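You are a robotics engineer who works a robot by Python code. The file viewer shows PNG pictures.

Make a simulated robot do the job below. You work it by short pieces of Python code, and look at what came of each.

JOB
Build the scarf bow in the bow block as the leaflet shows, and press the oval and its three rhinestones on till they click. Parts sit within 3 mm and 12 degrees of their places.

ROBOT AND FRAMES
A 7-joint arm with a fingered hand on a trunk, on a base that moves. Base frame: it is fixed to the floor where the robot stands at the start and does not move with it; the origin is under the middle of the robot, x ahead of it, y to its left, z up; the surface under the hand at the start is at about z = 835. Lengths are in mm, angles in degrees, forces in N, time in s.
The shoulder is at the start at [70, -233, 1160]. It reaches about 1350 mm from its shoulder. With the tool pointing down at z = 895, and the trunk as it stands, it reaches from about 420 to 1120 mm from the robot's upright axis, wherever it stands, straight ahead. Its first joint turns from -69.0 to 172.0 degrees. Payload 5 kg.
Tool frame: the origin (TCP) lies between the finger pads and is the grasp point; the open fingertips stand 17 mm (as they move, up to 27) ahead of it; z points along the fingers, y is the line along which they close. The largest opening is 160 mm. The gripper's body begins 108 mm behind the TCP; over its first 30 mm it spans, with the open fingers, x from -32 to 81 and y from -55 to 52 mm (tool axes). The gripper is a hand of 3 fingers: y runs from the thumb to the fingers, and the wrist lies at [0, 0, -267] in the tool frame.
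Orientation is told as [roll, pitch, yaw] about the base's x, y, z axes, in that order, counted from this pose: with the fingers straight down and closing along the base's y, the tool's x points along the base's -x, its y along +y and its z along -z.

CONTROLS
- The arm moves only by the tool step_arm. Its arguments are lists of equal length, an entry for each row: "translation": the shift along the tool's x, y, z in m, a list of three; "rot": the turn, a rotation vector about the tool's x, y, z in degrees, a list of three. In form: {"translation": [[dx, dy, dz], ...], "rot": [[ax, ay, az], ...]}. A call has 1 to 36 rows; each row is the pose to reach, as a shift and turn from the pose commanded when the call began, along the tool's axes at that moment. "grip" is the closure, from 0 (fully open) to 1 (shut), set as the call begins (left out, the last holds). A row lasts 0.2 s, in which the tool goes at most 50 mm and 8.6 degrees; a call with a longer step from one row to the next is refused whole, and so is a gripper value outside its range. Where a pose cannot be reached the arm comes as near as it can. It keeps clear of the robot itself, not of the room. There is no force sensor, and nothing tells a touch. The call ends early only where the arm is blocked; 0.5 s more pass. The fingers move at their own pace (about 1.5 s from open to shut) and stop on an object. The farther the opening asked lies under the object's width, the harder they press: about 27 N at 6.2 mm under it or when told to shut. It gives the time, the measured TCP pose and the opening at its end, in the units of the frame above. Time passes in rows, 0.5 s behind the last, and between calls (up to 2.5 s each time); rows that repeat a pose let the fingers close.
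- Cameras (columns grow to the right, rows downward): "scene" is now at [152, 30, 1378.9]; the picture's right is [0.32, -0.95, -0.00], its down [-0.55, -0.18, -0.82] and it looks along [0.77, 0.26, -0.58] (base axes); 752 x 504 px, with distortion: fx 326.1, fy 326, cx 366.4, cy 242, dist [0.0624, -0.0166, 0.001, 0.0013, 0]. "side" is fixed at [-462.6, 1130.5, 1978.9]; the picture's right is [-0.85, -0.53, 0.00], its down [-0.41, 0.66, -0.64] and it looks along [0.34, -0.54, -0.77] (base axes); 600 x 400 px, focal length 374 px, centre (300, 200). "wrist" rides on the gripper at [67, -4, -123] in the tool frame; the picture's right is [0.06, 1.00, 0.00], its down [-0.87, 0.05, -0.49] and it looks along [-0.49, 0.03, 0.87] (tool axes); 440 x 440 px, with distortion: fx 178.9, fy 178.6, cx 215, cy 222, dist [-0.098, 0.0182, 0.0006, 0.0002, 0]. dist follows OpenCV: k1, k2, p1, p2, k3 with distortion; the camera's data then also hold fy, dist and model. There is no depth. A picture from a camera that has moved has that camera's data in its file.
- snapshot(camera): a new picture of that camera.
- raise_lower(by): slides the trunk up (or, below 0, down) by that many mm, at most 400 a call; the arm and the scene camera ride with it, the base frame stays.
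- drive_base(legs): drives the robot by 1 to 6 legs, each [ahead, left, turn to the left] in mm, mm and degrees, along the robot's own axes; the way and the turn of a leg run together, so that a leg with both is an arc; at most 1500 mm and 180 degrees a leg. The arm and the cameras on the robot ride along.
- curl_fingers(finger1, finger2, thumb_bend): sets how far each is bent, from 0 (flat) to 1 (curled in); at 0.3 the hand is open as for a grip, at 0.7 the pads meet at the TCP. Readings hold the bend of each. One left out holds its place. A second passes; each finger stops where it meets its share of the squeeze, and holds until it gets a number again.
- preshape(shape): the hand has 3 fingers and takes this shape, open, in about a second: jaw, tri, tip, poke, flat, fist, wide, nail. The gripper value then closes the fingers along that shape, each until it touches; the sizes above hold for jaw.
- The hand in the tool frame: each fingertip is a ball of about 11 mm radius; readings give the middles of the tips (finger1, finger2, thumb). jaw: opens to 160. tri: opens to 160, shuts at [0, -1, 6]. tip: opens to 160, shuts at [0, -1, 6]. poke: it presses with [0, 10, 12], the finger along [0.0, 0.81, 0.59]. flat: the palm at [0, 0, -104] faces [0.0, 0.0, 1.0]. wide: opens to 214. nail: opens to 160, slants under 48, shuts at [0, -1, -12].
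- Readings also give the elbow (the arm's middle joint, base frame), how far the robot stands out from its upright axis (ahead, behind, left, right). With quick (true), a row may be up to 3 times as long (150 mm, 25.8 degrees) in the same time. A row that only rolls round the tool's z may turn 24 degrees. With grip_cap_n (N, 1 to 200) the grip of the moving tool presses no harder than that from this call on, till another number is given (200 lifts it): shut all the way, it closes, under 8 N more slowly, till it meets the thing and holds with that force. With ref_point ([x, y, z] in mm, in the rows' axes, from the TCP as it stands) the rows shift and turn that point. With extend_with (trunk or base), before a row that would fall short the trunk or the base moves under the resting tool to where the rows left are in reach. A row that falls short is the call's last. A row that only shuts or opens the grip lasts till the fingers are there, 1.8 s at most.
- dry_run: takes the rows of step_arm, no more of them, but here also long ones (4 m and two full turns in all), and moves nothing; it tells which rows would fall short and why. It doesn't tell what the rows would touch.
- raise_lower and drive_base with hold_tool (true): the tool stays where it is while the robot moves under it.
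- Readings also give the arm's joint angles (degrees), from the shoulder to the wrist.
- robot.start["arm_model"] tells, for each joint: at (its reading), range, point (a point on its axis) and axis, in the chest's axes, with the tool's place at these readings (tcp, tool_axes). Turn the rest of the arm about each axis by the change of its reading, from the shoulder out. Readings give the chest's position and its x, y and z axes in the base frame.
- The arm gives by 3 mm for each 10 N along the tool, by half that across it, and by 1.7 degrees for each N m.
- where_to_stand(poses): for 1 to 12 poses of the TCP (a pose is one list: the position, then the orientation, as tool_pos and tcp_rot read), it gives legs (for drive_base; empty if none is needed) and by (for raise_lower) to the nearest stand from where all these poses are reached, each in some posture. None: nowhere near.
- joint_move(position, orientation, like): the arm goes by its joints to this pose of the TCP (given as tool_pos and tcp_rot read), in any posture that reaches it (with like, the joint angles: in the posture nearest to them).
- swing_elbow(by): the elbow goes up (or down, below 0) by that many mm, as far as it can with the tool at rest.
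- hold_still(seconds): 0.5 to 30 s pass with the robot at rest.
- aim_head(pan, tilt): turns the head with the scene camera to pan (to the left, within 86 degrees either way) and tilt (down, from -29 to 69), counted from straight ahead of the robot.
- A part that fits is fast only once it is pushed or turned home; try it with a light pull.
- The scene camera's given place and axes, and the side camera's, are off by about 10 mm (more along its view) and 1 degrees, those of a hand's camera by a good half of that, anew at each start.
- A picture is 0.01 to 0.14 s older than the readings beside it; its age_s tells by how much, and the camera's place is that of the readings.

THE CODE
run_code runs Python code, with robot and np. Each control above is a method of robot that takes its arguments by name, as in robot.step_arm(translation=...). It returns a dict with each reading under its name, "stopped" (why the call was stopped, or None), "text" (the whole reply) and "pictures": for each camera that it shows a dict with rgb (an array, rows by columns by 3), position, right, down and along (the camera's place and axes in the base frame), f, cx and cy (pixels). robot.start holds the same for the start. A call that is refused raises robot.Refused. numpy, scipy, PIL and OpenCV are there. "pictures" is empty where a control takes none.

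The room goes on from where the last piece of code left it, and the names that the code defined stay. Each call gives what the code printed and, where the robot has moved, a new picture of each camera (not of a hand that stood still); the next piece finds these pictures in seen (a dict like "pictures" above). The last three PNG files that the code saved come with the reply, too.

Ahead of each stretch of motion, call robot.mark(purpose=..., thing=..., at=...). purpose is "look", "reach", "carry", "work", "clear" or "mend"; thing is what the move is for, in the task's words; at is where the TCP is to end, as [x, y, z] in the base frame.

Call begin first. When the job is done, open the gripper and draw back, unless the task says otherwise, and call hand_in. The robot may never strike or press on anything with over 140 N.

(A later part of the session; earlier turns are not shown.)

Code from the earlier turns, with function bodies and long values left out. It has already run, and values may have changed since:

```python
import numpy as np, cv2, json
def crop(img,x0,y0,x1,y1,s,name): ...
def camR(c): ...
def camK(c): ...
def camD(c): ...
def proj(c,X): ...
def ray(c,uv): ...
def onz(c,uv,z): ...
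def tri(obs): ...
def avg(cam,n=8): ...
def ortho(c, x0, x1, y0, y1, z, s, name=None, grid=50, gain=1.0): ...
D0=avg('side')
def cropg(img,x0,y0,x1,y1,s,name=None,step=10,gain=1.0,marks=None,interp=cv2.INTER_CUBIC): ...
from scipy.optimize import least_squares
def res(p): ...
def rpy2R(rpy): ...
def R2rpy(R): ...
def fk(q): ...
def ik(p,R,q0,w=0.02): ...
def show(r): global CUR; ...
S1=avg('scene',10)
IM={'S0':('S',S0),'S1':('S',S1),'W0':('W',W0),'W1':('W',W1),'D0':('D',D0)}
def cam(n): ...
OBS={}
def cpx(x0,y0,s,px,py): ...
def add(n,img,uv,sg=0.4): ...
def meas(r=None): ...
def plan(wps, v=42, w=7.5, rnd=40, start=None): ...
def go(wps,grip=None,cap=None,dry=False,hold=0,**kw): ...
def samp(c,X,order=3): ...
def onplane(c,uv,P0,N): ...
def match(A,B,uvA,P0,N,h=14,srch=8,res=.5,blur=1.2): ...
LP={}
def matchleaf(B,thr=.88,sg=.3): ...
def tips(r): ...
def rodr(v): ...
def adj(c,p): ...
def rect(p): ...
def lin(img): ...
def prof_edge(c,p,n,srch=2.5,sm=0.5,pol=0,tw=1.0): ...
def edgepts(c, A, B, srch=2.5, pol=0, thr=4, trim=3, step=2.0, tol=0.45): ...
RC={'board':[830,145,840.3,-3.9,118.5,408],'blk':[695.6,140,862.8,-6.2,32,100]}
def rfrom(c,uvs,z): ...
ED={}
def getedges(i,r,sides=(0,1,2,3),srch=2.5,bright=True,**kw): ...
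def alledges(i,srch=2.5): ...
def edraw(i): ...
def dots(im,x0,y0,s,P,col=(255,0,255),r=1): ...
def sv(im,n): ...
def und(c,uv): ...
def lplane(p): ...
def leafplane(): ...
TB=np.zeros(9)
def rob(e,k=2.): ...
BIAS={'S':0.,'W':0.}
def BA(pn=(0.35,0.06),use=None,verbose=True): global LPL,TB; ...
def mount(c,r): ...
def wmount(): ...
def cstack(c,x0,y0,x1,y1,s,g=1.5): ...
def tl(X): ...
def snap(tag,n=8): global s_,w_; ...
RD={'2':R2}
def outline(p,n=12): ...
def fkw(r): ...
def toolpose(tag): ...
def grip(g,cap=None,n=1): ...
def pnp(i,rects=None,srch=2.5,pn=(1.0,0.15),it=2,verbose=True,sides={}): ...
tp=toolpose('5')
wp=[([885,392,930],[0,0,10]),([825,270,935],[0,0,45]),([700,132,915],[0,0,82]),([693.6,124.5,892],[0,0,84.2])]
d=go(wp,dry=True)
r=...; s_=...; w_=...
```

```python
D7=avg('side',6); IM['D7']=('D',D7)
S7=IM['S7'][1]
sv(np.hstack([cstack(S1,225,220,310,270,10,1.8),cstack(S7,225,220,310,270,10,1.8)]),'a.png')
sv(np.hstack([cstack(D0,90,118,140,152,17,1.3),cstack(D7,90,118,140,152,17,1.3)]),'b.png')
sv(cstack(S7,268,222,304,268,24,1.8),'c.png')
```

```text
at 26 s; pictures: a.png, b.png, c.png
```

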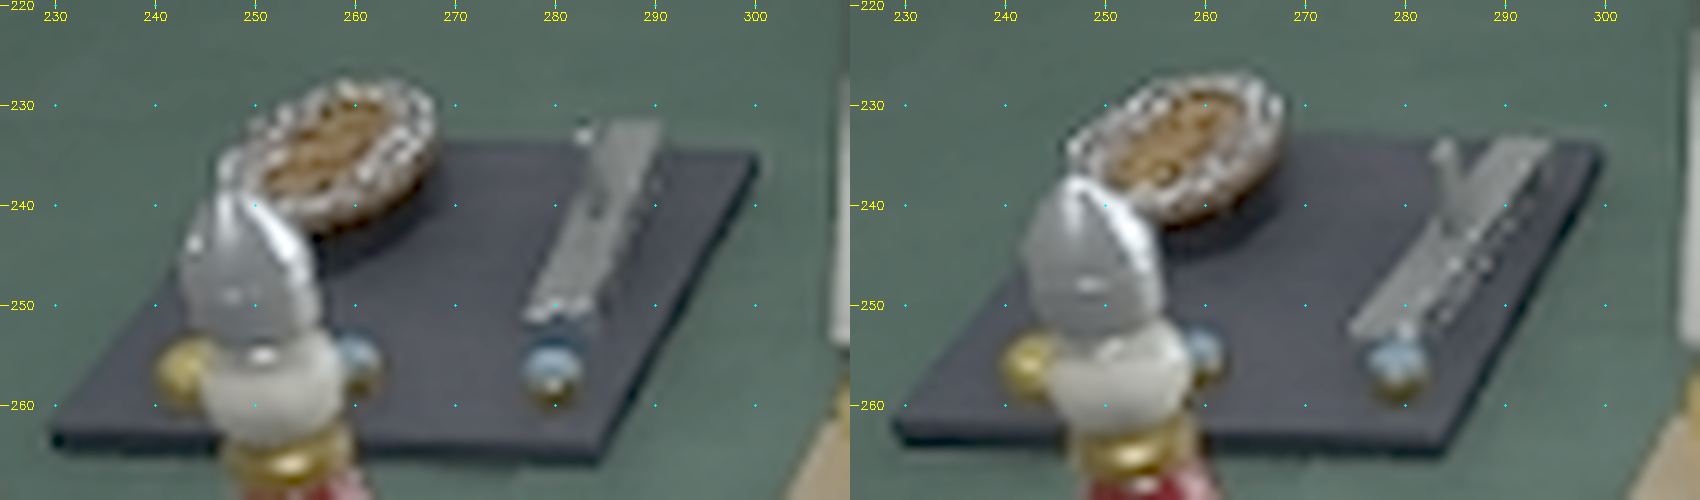

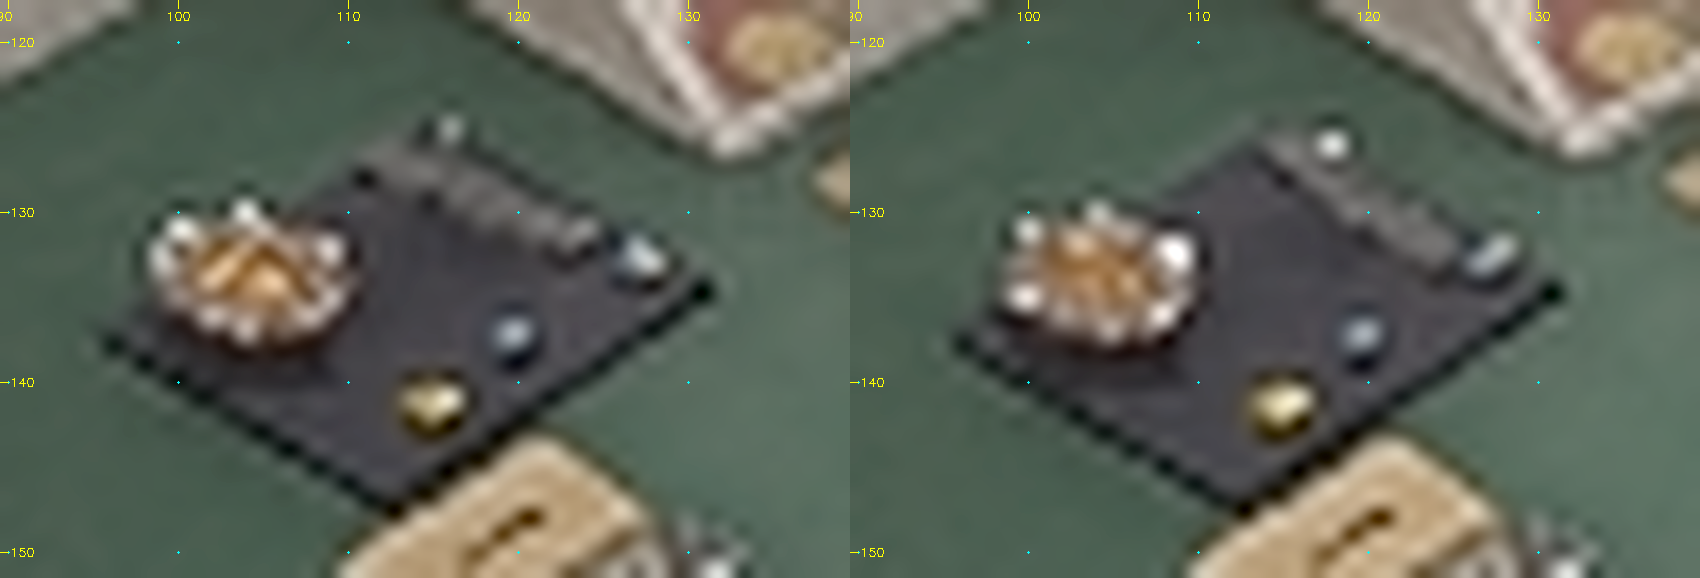

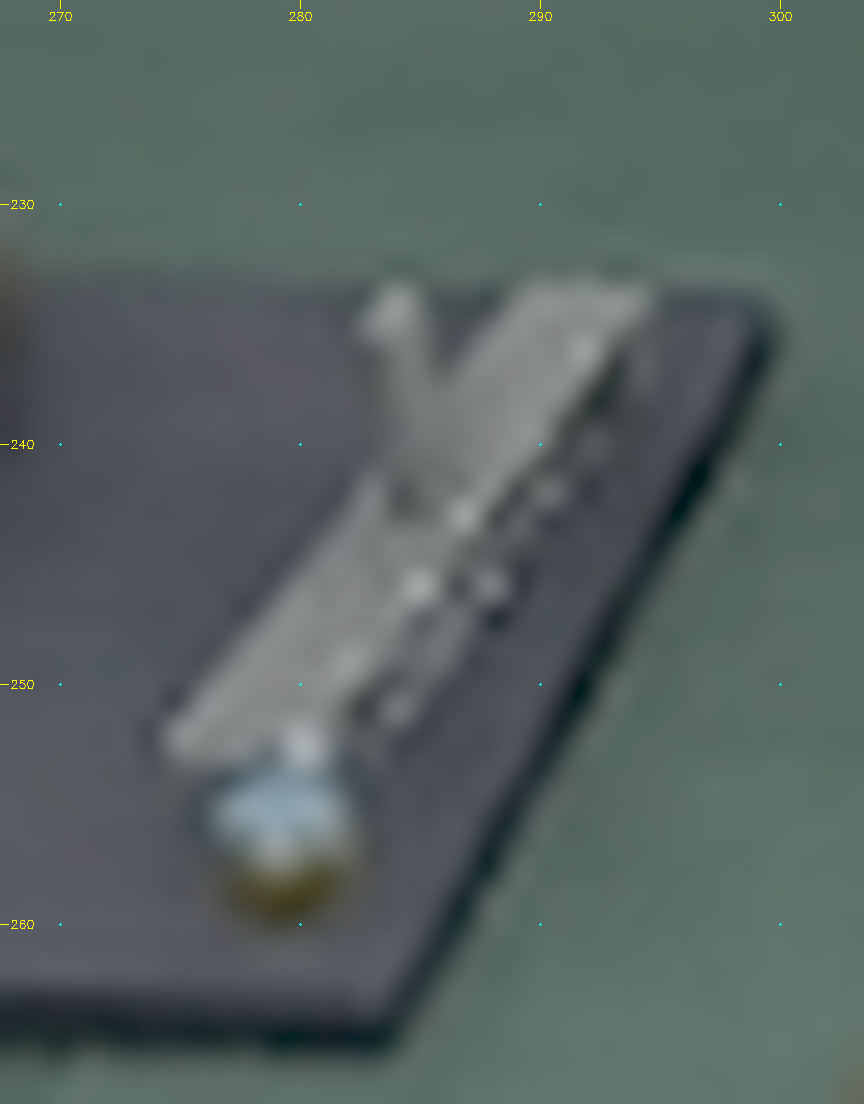

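```python
robot.mark(purpose='mend',thing='clip that slipped back onto the pad',at=[955,407,865])
r=go([([705,140,930],[0,0,70]),([770,205,945],[0,0,0])],v=38,w=8,rnd=25,grip=0.6)
r=robot.preshape(shape='nail'); show(r)
r=grip(0.85)
snap('8',10)
u=proj(s_,CUR['tool_pos']).astype(int); print(u)
sv(cropg(s_,u[0]-62,u[1]-55,u[0]+62,u[1]+25,12,None,20,2.0,marks=proj(s_,tips(CUR)),interp=cv2.INTER_LANCZOS4),'a.png')
sv(cropg(w_,130,170,300,290,8,None,20,1.8,marks=proj(w_,tips(CUR))),'b.png')
```

```text
14 rows
{'stopped': None, 'time_s': 29.4, 'tool_pos': [773.2, 206.0, 943.7], 'tcp_rot': [-0.1, 0.4, 0.2], 'opening': 62.9, 'shape': 'tip', 'bend': [0.54, 0.54, 0.54], 'fingertips': [[15.2, 41.6, 6.8], [-14.6, 42.5, 6.6], [0.0, -43.6, 4.7]], 'joint angles': [145.6, 21.8, -111.1, 121.3, -63.2, 44.4, 100.2], 'robot x, y, heading': [232.1, 204.1, 0.1], 'chest position': [236.7, 203.1, 959.1]}
{'stopped': None, 'time_s': 30.3, 'tool_pos': [772.9, 206.0, 944.0], 'tcp_rot': [-0.1, 0.4, 0.3], 'opening': 159.3, 'shape': 'nail', 'bend': [0.31, 0.31, 0.32], 'fingertips': [[14.5, 89.4, 6.9], [-15.2, 87.8, 7.7], [-0.7, -90.6, 4.9]], 'joint angles': [145.6, 21.9, -111.0, 121.4, -63.2, 44.4, 100.2], 'robot x, y, heading': [232.1, 204.1, 0.1], 'chest position': [236.6, 203.1, 959.1]}
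{'stopped': None, 'time_s': 33.2, 'tool_pos': [772.9, 206.0, 944.0], 'tcp_rot': [-0.1, 0.4, 0.3], 'opening': 24.8, 'shape': 'nail', 'bend': [0.7, 0.7, 0.54], 'fingertips': [[14.8, 20.6, -11.9], [-15.5, 21.2, -11.1], [-0.1, -23.6, -13.6]], 'joint angles': [145.6, 21.9, -111.0, 121.4, -63.2, 44.4, 100.2], 'robot x, y, heading': [232.1, 204.1, 0.1], 'chest position': [236.6, 203.1, 959.1]}
mount [  66.89   -5.47 -123.23] rot [-0.1   0.13  0.08] scene [ 391.9  209.1 1191.3] [ 0.8803  0.0481 -0.472 ]
[381 258]
at 33 s; pictures: scene, wrist, side, a.png, b.png
```

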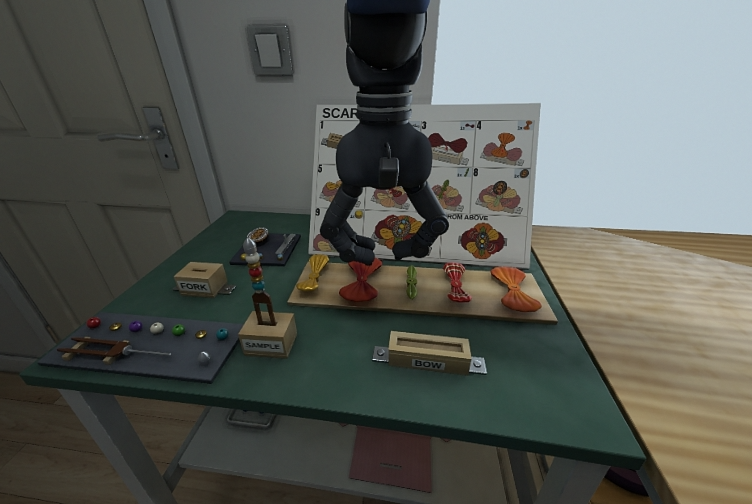

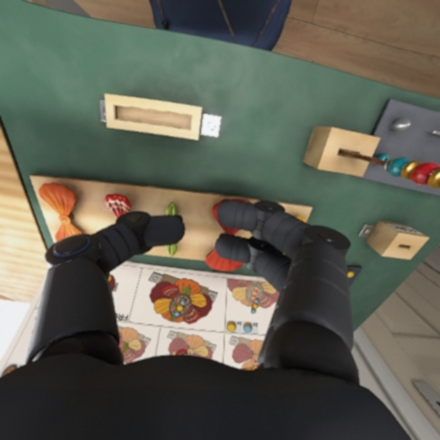

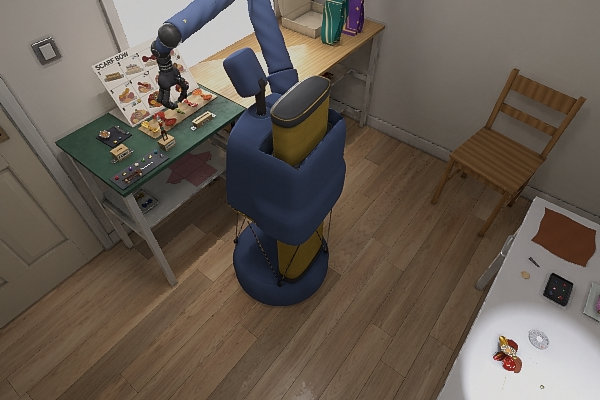

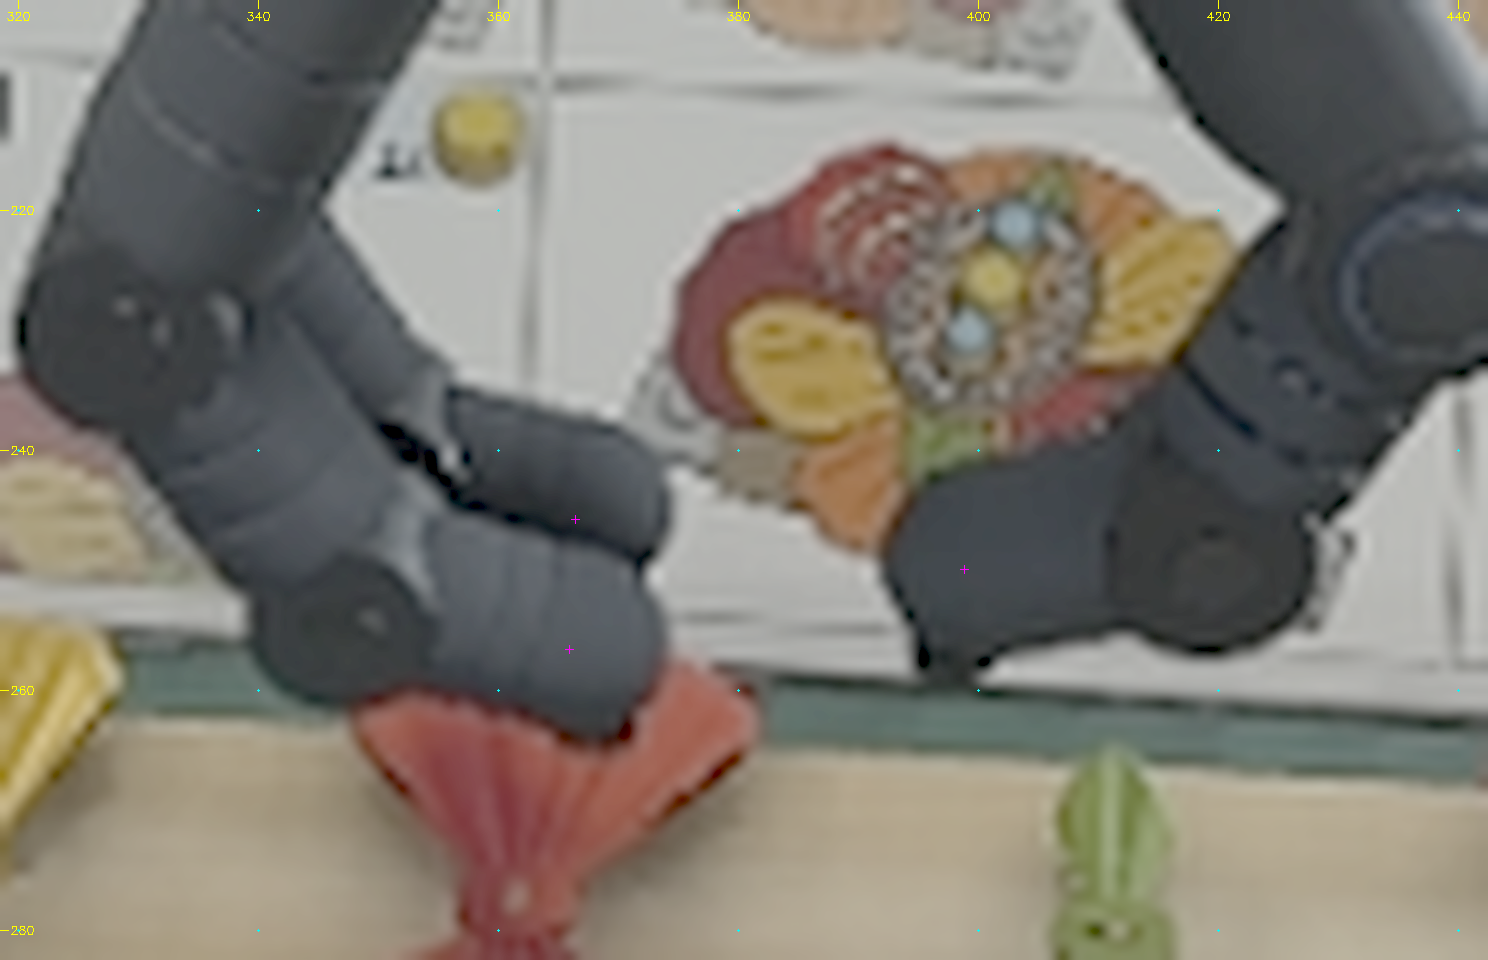

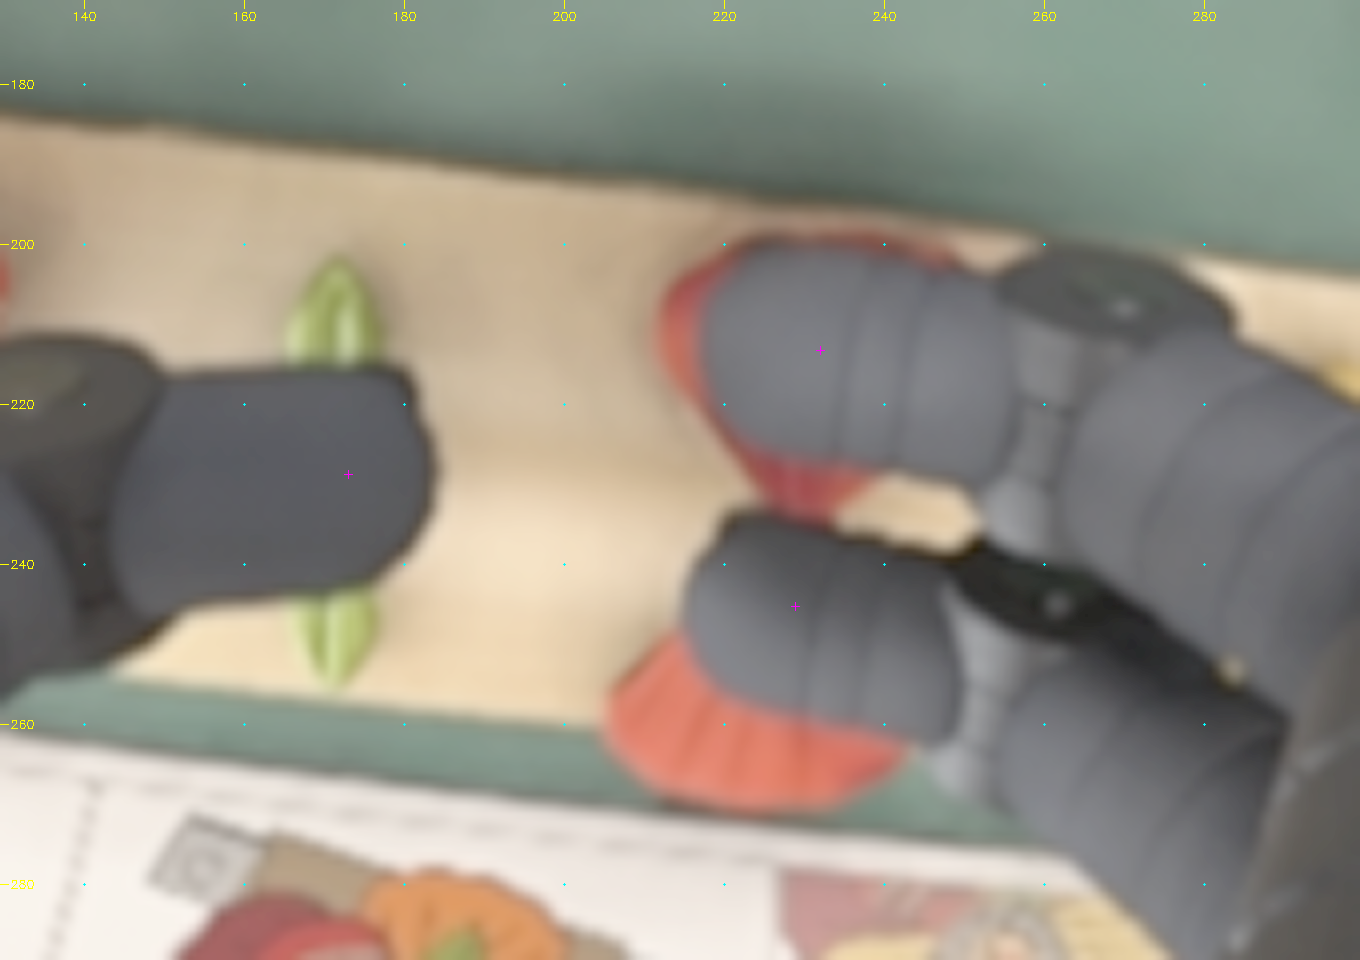

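```python
for k in [k for k in ED if k[1] in('pad',)]: ED.pop(k)
RC['pad'][0]=973.8
pnp('W8',verbose=False); pnp('S8',verbose=False); matchleaf('W8'); matchleaf('W7'); matchleaf('S8',sg=.15)
pnp('W7',['board','blk','samp','rec'],sides={'blk':(0,2,3),'rec':(3,)},srch=3)
pnp('W6',['board','fork'])
for k,(px,py) in enumerate([(820,350),(790,615),(325,470)]): pass
USE=['S0','S1','S2','W0','W1','W2','W3','W4','W6','W7','W8','S8','D0']
BA(use=USE)
for i in ('W7',): pnp('W7',['board','blk','samp','rec'],sides={'blk':(0,2,3),'rec':(3,)},srch=2)
BA(use=USE,verbose=False)
pnp('S7',['board','blk','samp','fork'],verbose=False); pnp('S8',verbose=False)
for tg in '2346 78'.replace(' ',''):
    tp=toolpose(tg); print(tg,np.round(tp[0]-RD[tg]['tool_pos'],1),np.round(R2rpy(tp[1])-RD[tg]['tcp_rot'],2))
RC0clip=RC['clip'].copy()
s8=cam('S8')
def fitrect(p0,views,free=(0,1,3),it=3,srch=2):
    p=np.array(p0,float)
    for k in range(it):
        E=[]
        for i,sides in views:
            c=cam(i); Q=rect(p)
            for sd in sides:
                e=edgepts(c,Q[sd],Q[(sd+1)%4],srch if k==0 else 1.5,-1,trim=1.5,step=1.)
                if len(e): E.append((c,sd,np.c_[und(c,e),np.ones(len(e))],BIAS.get(i[0],0)))
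        def f(x):
            q=p.copy(); q[list(free)]=x; r=[]
            for c,sd,u,b in E:
                Q=(rect(q)-c['position'])@camR(c).T; n=np.cross(Q[sd],Q[(sd+1)%4]); n/=np.hypot(n[0],n[1]); r.append(rob((u@n*c['f']+b)/.25)/np.sqrt(max(1,len(u)/2.5)))
            return np.concatenate(r)
        s=least_squares(f,p[list(free)]); p[list(free)]=s.x
    print('fit',np.round(p,2),'cost',round(2*s.cost,1),[(e[1],len(e[2])) for e in E]); return p
g0=rfrom(cam('S7'),[cpx(268,222,24,*p) for p in [(160,750),(325,765),(657,290),(520,280)]],RC0clip[2]); g0[4:]=RC0clip[4:]; print(np.round(g0,1))
CL2=fitrect(g0,[('S7',(1,2,3)),('S8',(1,2,3))])
im=cstack(s8,268,222,304,268,20,1.8); sv(dots(im,268,222,20,proj(s8,np.r_[outline(CL2),[[CL2[0],CL2[1],CL2[2]+h] for h in (0,5,10,15,19)]]),r=2),'a.png')
sv(dots(cropg(IM['W7'][1],0,0,300,380,3.4,None,0,1.2,marks=[OBS[n]['W7'][:2] for n in LP if 'W7' in OBS[n]]),0,0,3.4,edraw('W7')),'b.png')
```

```text
W8 leaf matches 14
W7 leaf matches 1
S8 leaf matches 34
W7 dp [-0.73 -1.15  0.64  0.15  0.03 -0.14] cost 28.1 edges [('board', 0, 44), ('board', 2, 19), ('board', 3, 7), ('blk', 0, 19), ('blk', 2, 20), ('blk', 3, 10), ('samp', 0, 5), ('samp', 1, 11), ('samp', 2, 5), ('samp', 3, 7), ('rec', 3, 9)]
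W6 dp [-0.02  0.51  0.4  -0.03  0.07 -0.06] cost 4.0 edges [('board', 2, 15), ('board', 3, 60), ('fork', 0, 36), ('fork', 1, 34), ('fork', 2, 30), ('fork', 3, 34)]
it 2 cost 453.1
S [ 4.95  2.56  0.83 -1.61 -0.17  0.92] +- [1.18 1.15 1.16 0.08 0.11 0.08]
D [-2.46 -1.99 -1.78  0.4   0.3  -0.21] +- [6.96 6.79 5.88 0.18 0.2  0.18]
W [10.58 -3.26 -9.9  -0.51 -0.13  0.52] +- [0.57 0.65 1.13 0.09 0.09 0.12]
S0 329 19.2 dp [ 0.16  0.55 -0.41 -0.   -0.02 -0.  ]
S1 523 55.0 dp [-0.01 -0.05 -0.03 -0.01  0.   -0.  ]
S2 412 37.7 dp [-0.05 -0.05  0.09 -0.01  0.    0.  ]
W0 411 48.6 dp [ 0.44  0.52 -0.47 -0.04 -0.05  0.02]
W1 402 61.5 dp [ 0.4   0.09 -0.06 -0.03 -0.02  0.08]
W2 346 46.3 dp [ 0.06 -0.01 -0.56 -0.05 -0.05  0.01]
W3 371 8.3 dp [-0.82 -0.56  0.15  0.01 -0.    0.  ]
W4 299 9.4 dp [-0.27 -0.26 -0.17  0.05 -0.07  0.01]
W6 215 3.2 dp [-0.    0.21  0.22 -0.01  0.04 -0.03]
W7 164 20.3 dp [-0.15 -0.65  0.44  0.05  0.09 -0.11]
W8 521 64.0 dp [ 0.35  0.71 -0.05 -0.03  0.03  0.08]
S8 509 47.4 dp [ 0.05  0.04 -0.01  0.01 -0.    0.  ]
D0 120 8.4 dp [-0. -0. -0.  0.  0. -0.]
board [842.35 150.5  843.72  -3.99 119.5  409.53] +- [0.67 0.6  1.13 0.12]
blk [695.07 145.13 865.59  -5.85  32.22 100.24] +- [0.69 0.68 1.14 0.15]
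rec [694.9  144.93 865.51  -5.84  14.86  82.39] +- [0.7  0.68 1.14 0.15]
pad [973.8  446.11 842.09  -2.71 120.25 111.72] +- [20. 20. 20. 20.]
fork [838.42 515.27 876.6   -5.86  43.95  59.83] +- [0.94 0.78 1.1  0.16]
samp [715.31 360.21 876.22  -3.48  43.99  59.88] +- [0.77 0.73 1.12 0.19]
clip [980.54 410.78 853.31   3.52  80.43  12.28] +- [0.91 0.66 1.16 0.22]
tipbias [-0.1  0.6 -0.1 -0.4  1.  -0.3  1.1 -1.5  0.5] edge [-0.12 -0.25]
W7 dp [-0.1  -0.67  0.34  0.05  0.08 -0.1 ] cost 20.3 edges [('board', 0, 45), ('board', 2, 21), ('board', 3, 7), ('blk', 0, 20), ('blk', 2, 20), ('blk', 3, 10), ('samp', 0, 5), ('samp', 1, 11), ('samp', 2, 5), ('samp', 3, 7), ('rec', 3, 9)]
2 [-0.3  0.3 -0.1] [-0.04 -0.06 -0.03]
3 [ 0.6 -0.3  1.6] [-0.05  0.1  -0.03]
4 [-0.  -1.3  1.6] [-0.14  0.21 -0.02]
6 [ 0.6 -1.6  1.3] [-0.14  0.14 -0.06]
7 [ 0.3 -1.8  1.2] [0.   0.14 0.14]
8 [ 0.1 -1.   1.2] [-0.1   0.06 -0.05]
[970.9 406.2 853.3  -8.1  80.4  12.3]
fit [971.33 406.65 853.33  -6.92  80.43  12.28] cost 3.5 [(1, 21), (2, 3), (3, 19), (1, 21), (2, 3), (3, 18)]
at 33 s; pictures: a.png, b.png
```

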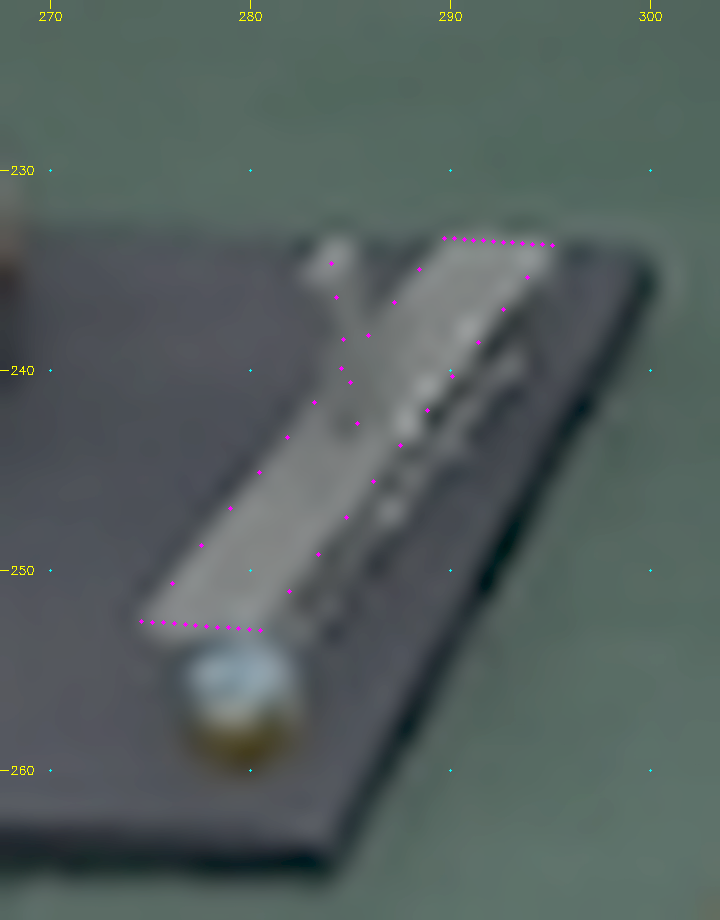

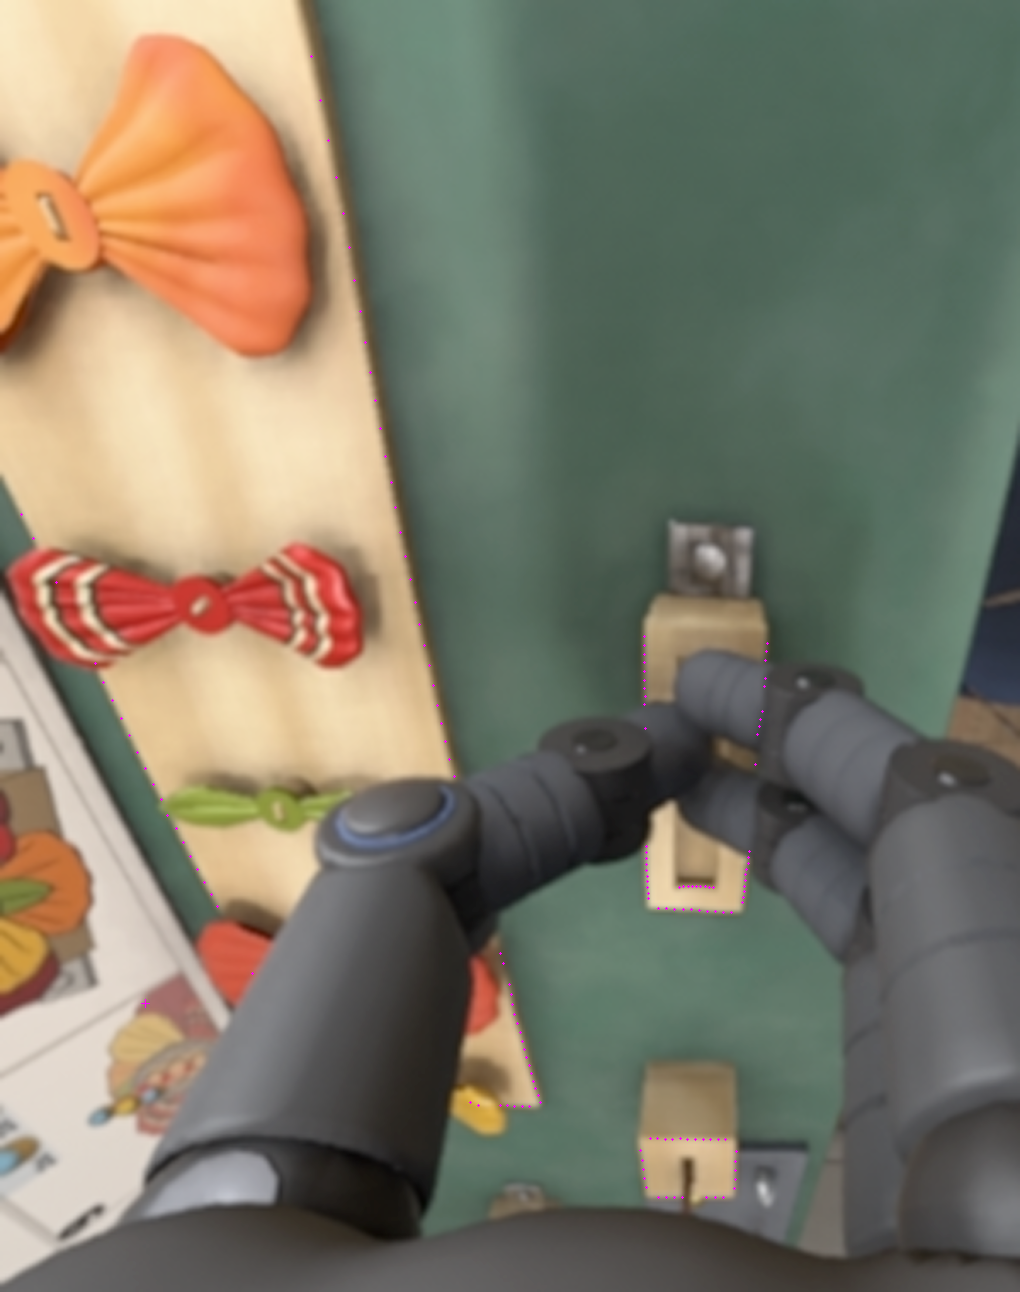

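```python
def Rt(yaw,roll=0,pitch=0):
    # roll/pitch about the yawed axes
    return rpy2R([roll,pitch,yaw])
def pinch_pose(cl,dz,roll=3):
    R=Rt(cl[3]-44.5,roll); P=np.array([cl[0],cl[1],cl[2]+14+dz]); return P-R@np.array([7.7,-0.3,5.0]),R
p,R=pinch_pose(CL2,22)
tp=toolpose('8')
wp=[([850,330,945],[0,0,-25]),(p+[-8,0,25],R),(p,R)]
d=go(wp,dry=True,start=tp,rnd=20)
robot.mark(purpose='mend',thing='clip, by its blade',at=list(np.round(p-[0,0,22])))
r=robot.preshape(shape='tip')
r=go(wp,grip=0.86,start=tp,rnd=20,v=36)
snap('9',8)
pnp('W9',['board','fork','samp']); pnp('S9',verbose=False)
w_=cam('W9'); s_=cam('S9'); tp=toolpose('9'); print(np.round(tp[0],2),np.round(R2rpy(tp[1]),2),p)
def vt(tag): 
    tp=toolpose(tag); return tp[0]+(np.array(RD[tag]['fingertips'])+TB.reshape(3,3))@tp[1].T
def bladeline(cl): return np.array([[cl[0],cl[1],cl[2]+h] for h in (0,5,10,15,19.5)])
im=cropg(w_,140,150,290,290,8,None,20,1.6,marks=proj(w_,vt('9'))); sv(dots(im,140,150,8,proj(w_,np.r_[outline(CL2),bladeline(CL2)]),r=2),'a.png')
im=cropg(s_,230,180,335,275,10,None,20,1.8,marks=proj(s_,vt('9'))); sv(dots(im,230,180,10,proj(s_,np.r_[outline(CL2),bladeline(CL2)]),r=2),'b.png')
```

```text
11 rows: every row is in reach
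fingertips at the last pose, as now bent (base frame): [[983.0, 425.0, 909.0], [1001.0, 402.0, 909.0], [957.0, 386.0, 909.0]]
12 rows
{'stopped': None, 'time_s': 37.0, 'tool_pos': [975.9, 402.0, 895.9], 'tcp_rot': [3.2, -0.3, -51.6], 'opening': 24.5, 'shape': 'tip', 'bend': [0.65, 0.65, 0.63], 'fingertips': [[14.6, 20.9, 6.5], [-14.3, 20.5, 6.0], [-0.9, -25.6, 4.7]], 'joint angles': [131.2, -0.2, -113.4, 86.2, -67.2, 39.8, 138.6], 'robot x, y, heading': [232.1, 204.1, 0.1], 'chest position': [237.9, 203.7, 958.4]}
mount [  66.65   -5.93 -122.57] rot [-0.2   0.07  0.14] scene [ 393.3  211.  1190.9] [ 0.8797  0.0474 -0.4732]
W9 dp [ 1.65  0.75  0.1  -0.43 -0.19 -0.05] cost 15.1 edges [('board', 0, 4), ('board', 1, 3), ('board', 2, 32), ('board', 3, 60)]
[976.04 400.86 896.69] [  2.89  -0.55 -51.57] [976.16599186 400.65699737 894.33719796]
at 37 s; pictures: scene, wrist, side, a.png, b.png
```

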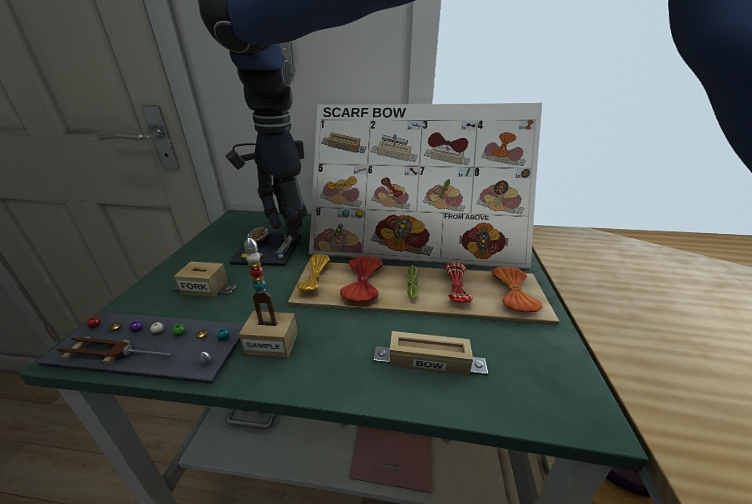

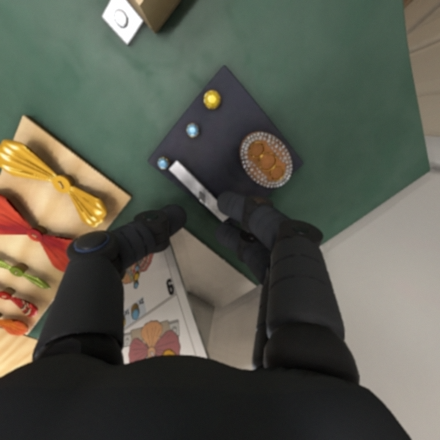

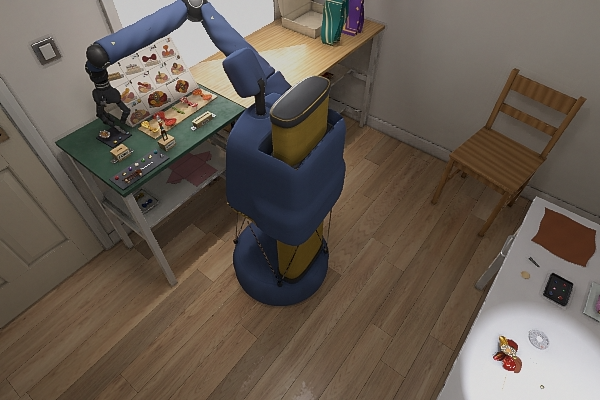

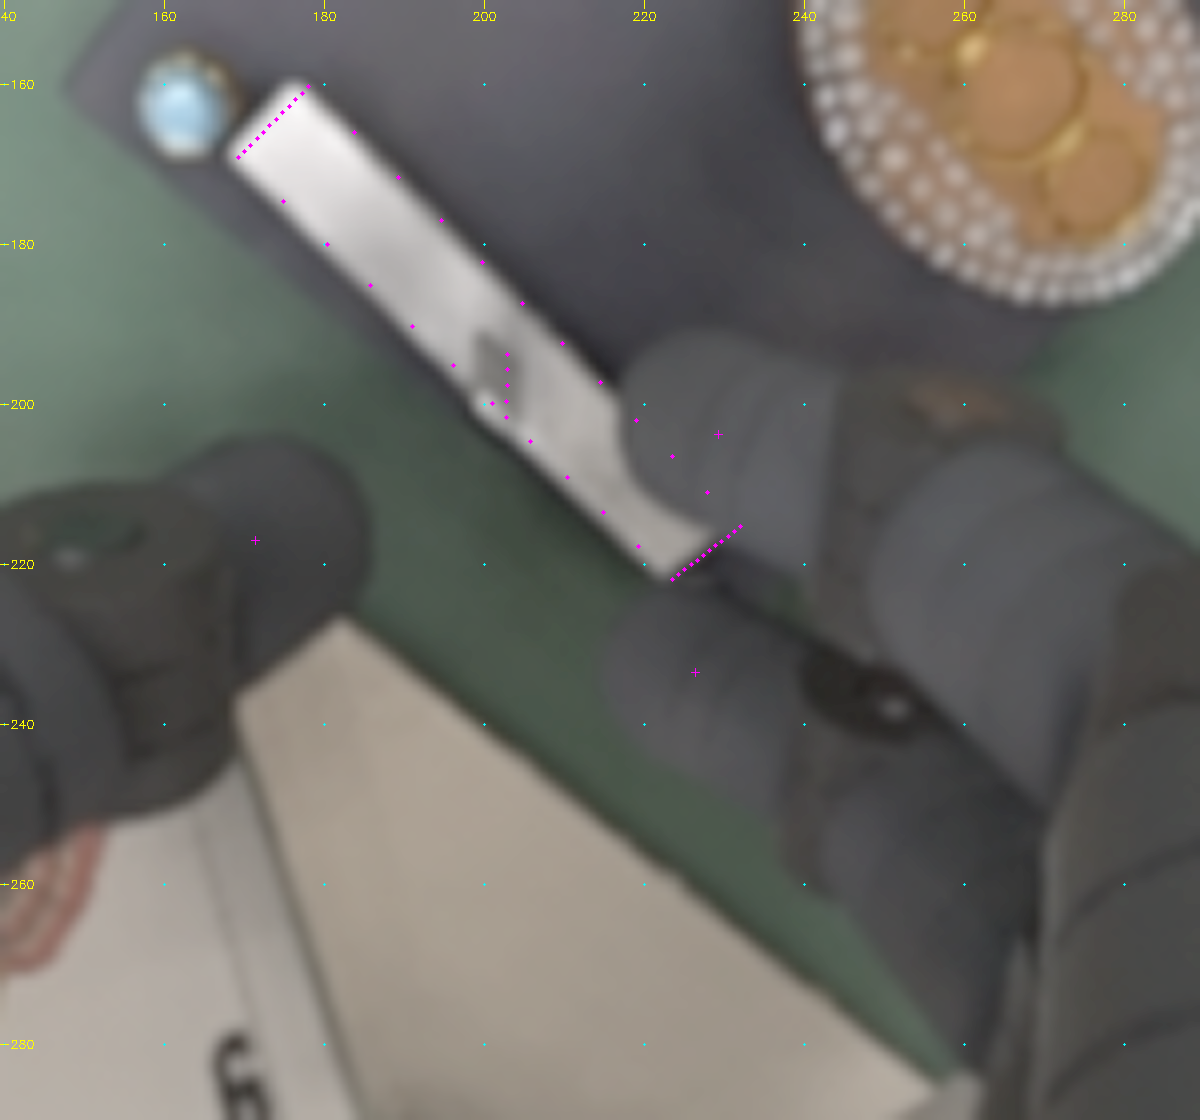

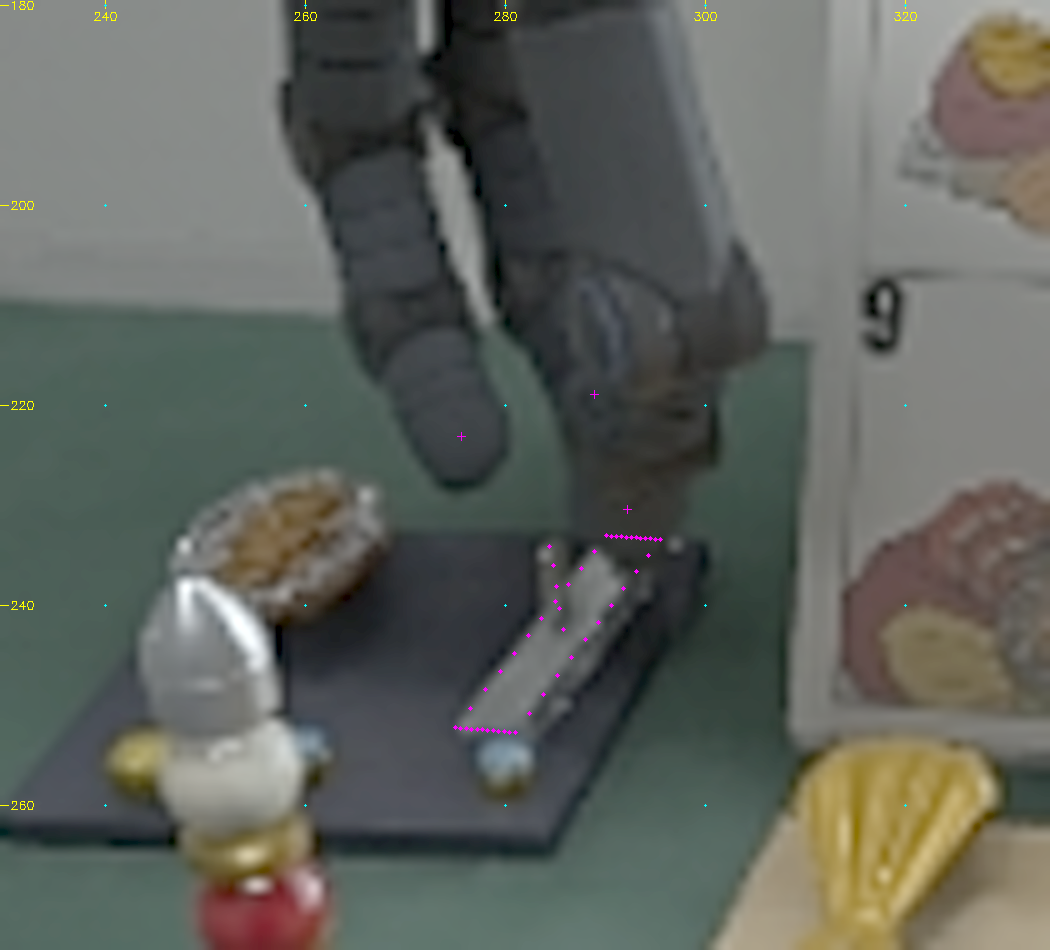

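```python
CL3=fitrect(CL2,[('W9',(0,1,2,3))],srch=2.5)
CL4=fitrect(CL3,[('W9',(0,1,2,3)),('S8',(1,3))],free=(0,1,2,3))
p,R=pinch_pose(CL3,0); print(p)
tp=toolpose('9')
r=go([(p,R)],start=tp,v=12,grip=0.89)
snap('10',6)
w_=pnp('W10',['board','fork','samp']); s_=pnp('S10',verbose=False); tp=toolpose('10'); print(np.round(tp[0],2),np.round(R2rpy(tp[1]),2),p)
CL5=fitrect(CL3,[('W10',(0,1,3))],srch=2.5)
print('blade in tool',np.round(tp[1].T@(np.array([CL5[0],CL5[1],CL5[2]+14])-tp[0]),2))
im=cropg(w_,140,150,290,290,8,None,20,1.6,marks=proj(w_,vt('10'))); sv(dots(im,140,150,8,proj(w_,np.r_[outline(CL5),bladeline(CL5)]),r=2),'a.png')
im=cropg(s_,230,180,335,275,10,None,20,1.8,marks=proj(s_,vt('10'))); sv(dots(im,230,180,10,proj(s_,np.r_[outline(CL5),bladeline(CL5)]),r=2),'b.png')
```

```text
fit [970.11 406.04 853.33  -7.1   80.43  12.28] cost 4.8 [(0, 9), (1, 54), (2, 7), (3, 43)]
fit [970.05 406.21 853.76  -7.12  80.43  12.28] cost 8.6 [(0, 9), (1, 54), (2, 7), (3, 43), (1, 21), (3, 18)]
[974.92443355 400.03259103 872.33719796]
5 rows
{'stopped': None, 'time_s': 38.3, 'tool_pos': [975.0, 400.9, 870.4], 'tcp_rot': [3.5, 0.1, -51.5], 'opening': 17.2, 'shape': 'tip', 'bend': [0.66, 0.66, 0.66], 'fingertips': [[15.0, 19.0, 6.7], [-15.5, 19.5, 5.9], [1.1, -20.9, 5.0]], 'joint angles': [129.3, 0.6, -112.9, 87.9, -66.3, 37.2, 140.0], 'robot x, y, heading': [232.1, 204.1, 0.1], 'chest position': [238.0, 203.6, 958.4]}
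mount [  65.47   -4.34 -125.38] rot [-0.15  0.2   0.01] scene [ 393.4  210.9 1190.9] [ 0.8797  0.0474 -0.4732]
W10 dp [ 0.11 -0.45  0.02  0.01  0.03  0.02] cost 1.2 edges [('board', 2, 43), ('board', 3, 58)]
[974.77 400.29 873.03] [  3.34   0.26 -51.59] [974.92443355 400.03259103 872.33719796]
fit [970.41 406.05 853.33  -7.18  80.43  12.28] cost 5.5 [(0, 11), (1, 40), (3, 38)]
blade in tool [ 7.2  -0.18  5.73]
at 38 s; pictures: scene, wrist, side, a.png, b.png
```

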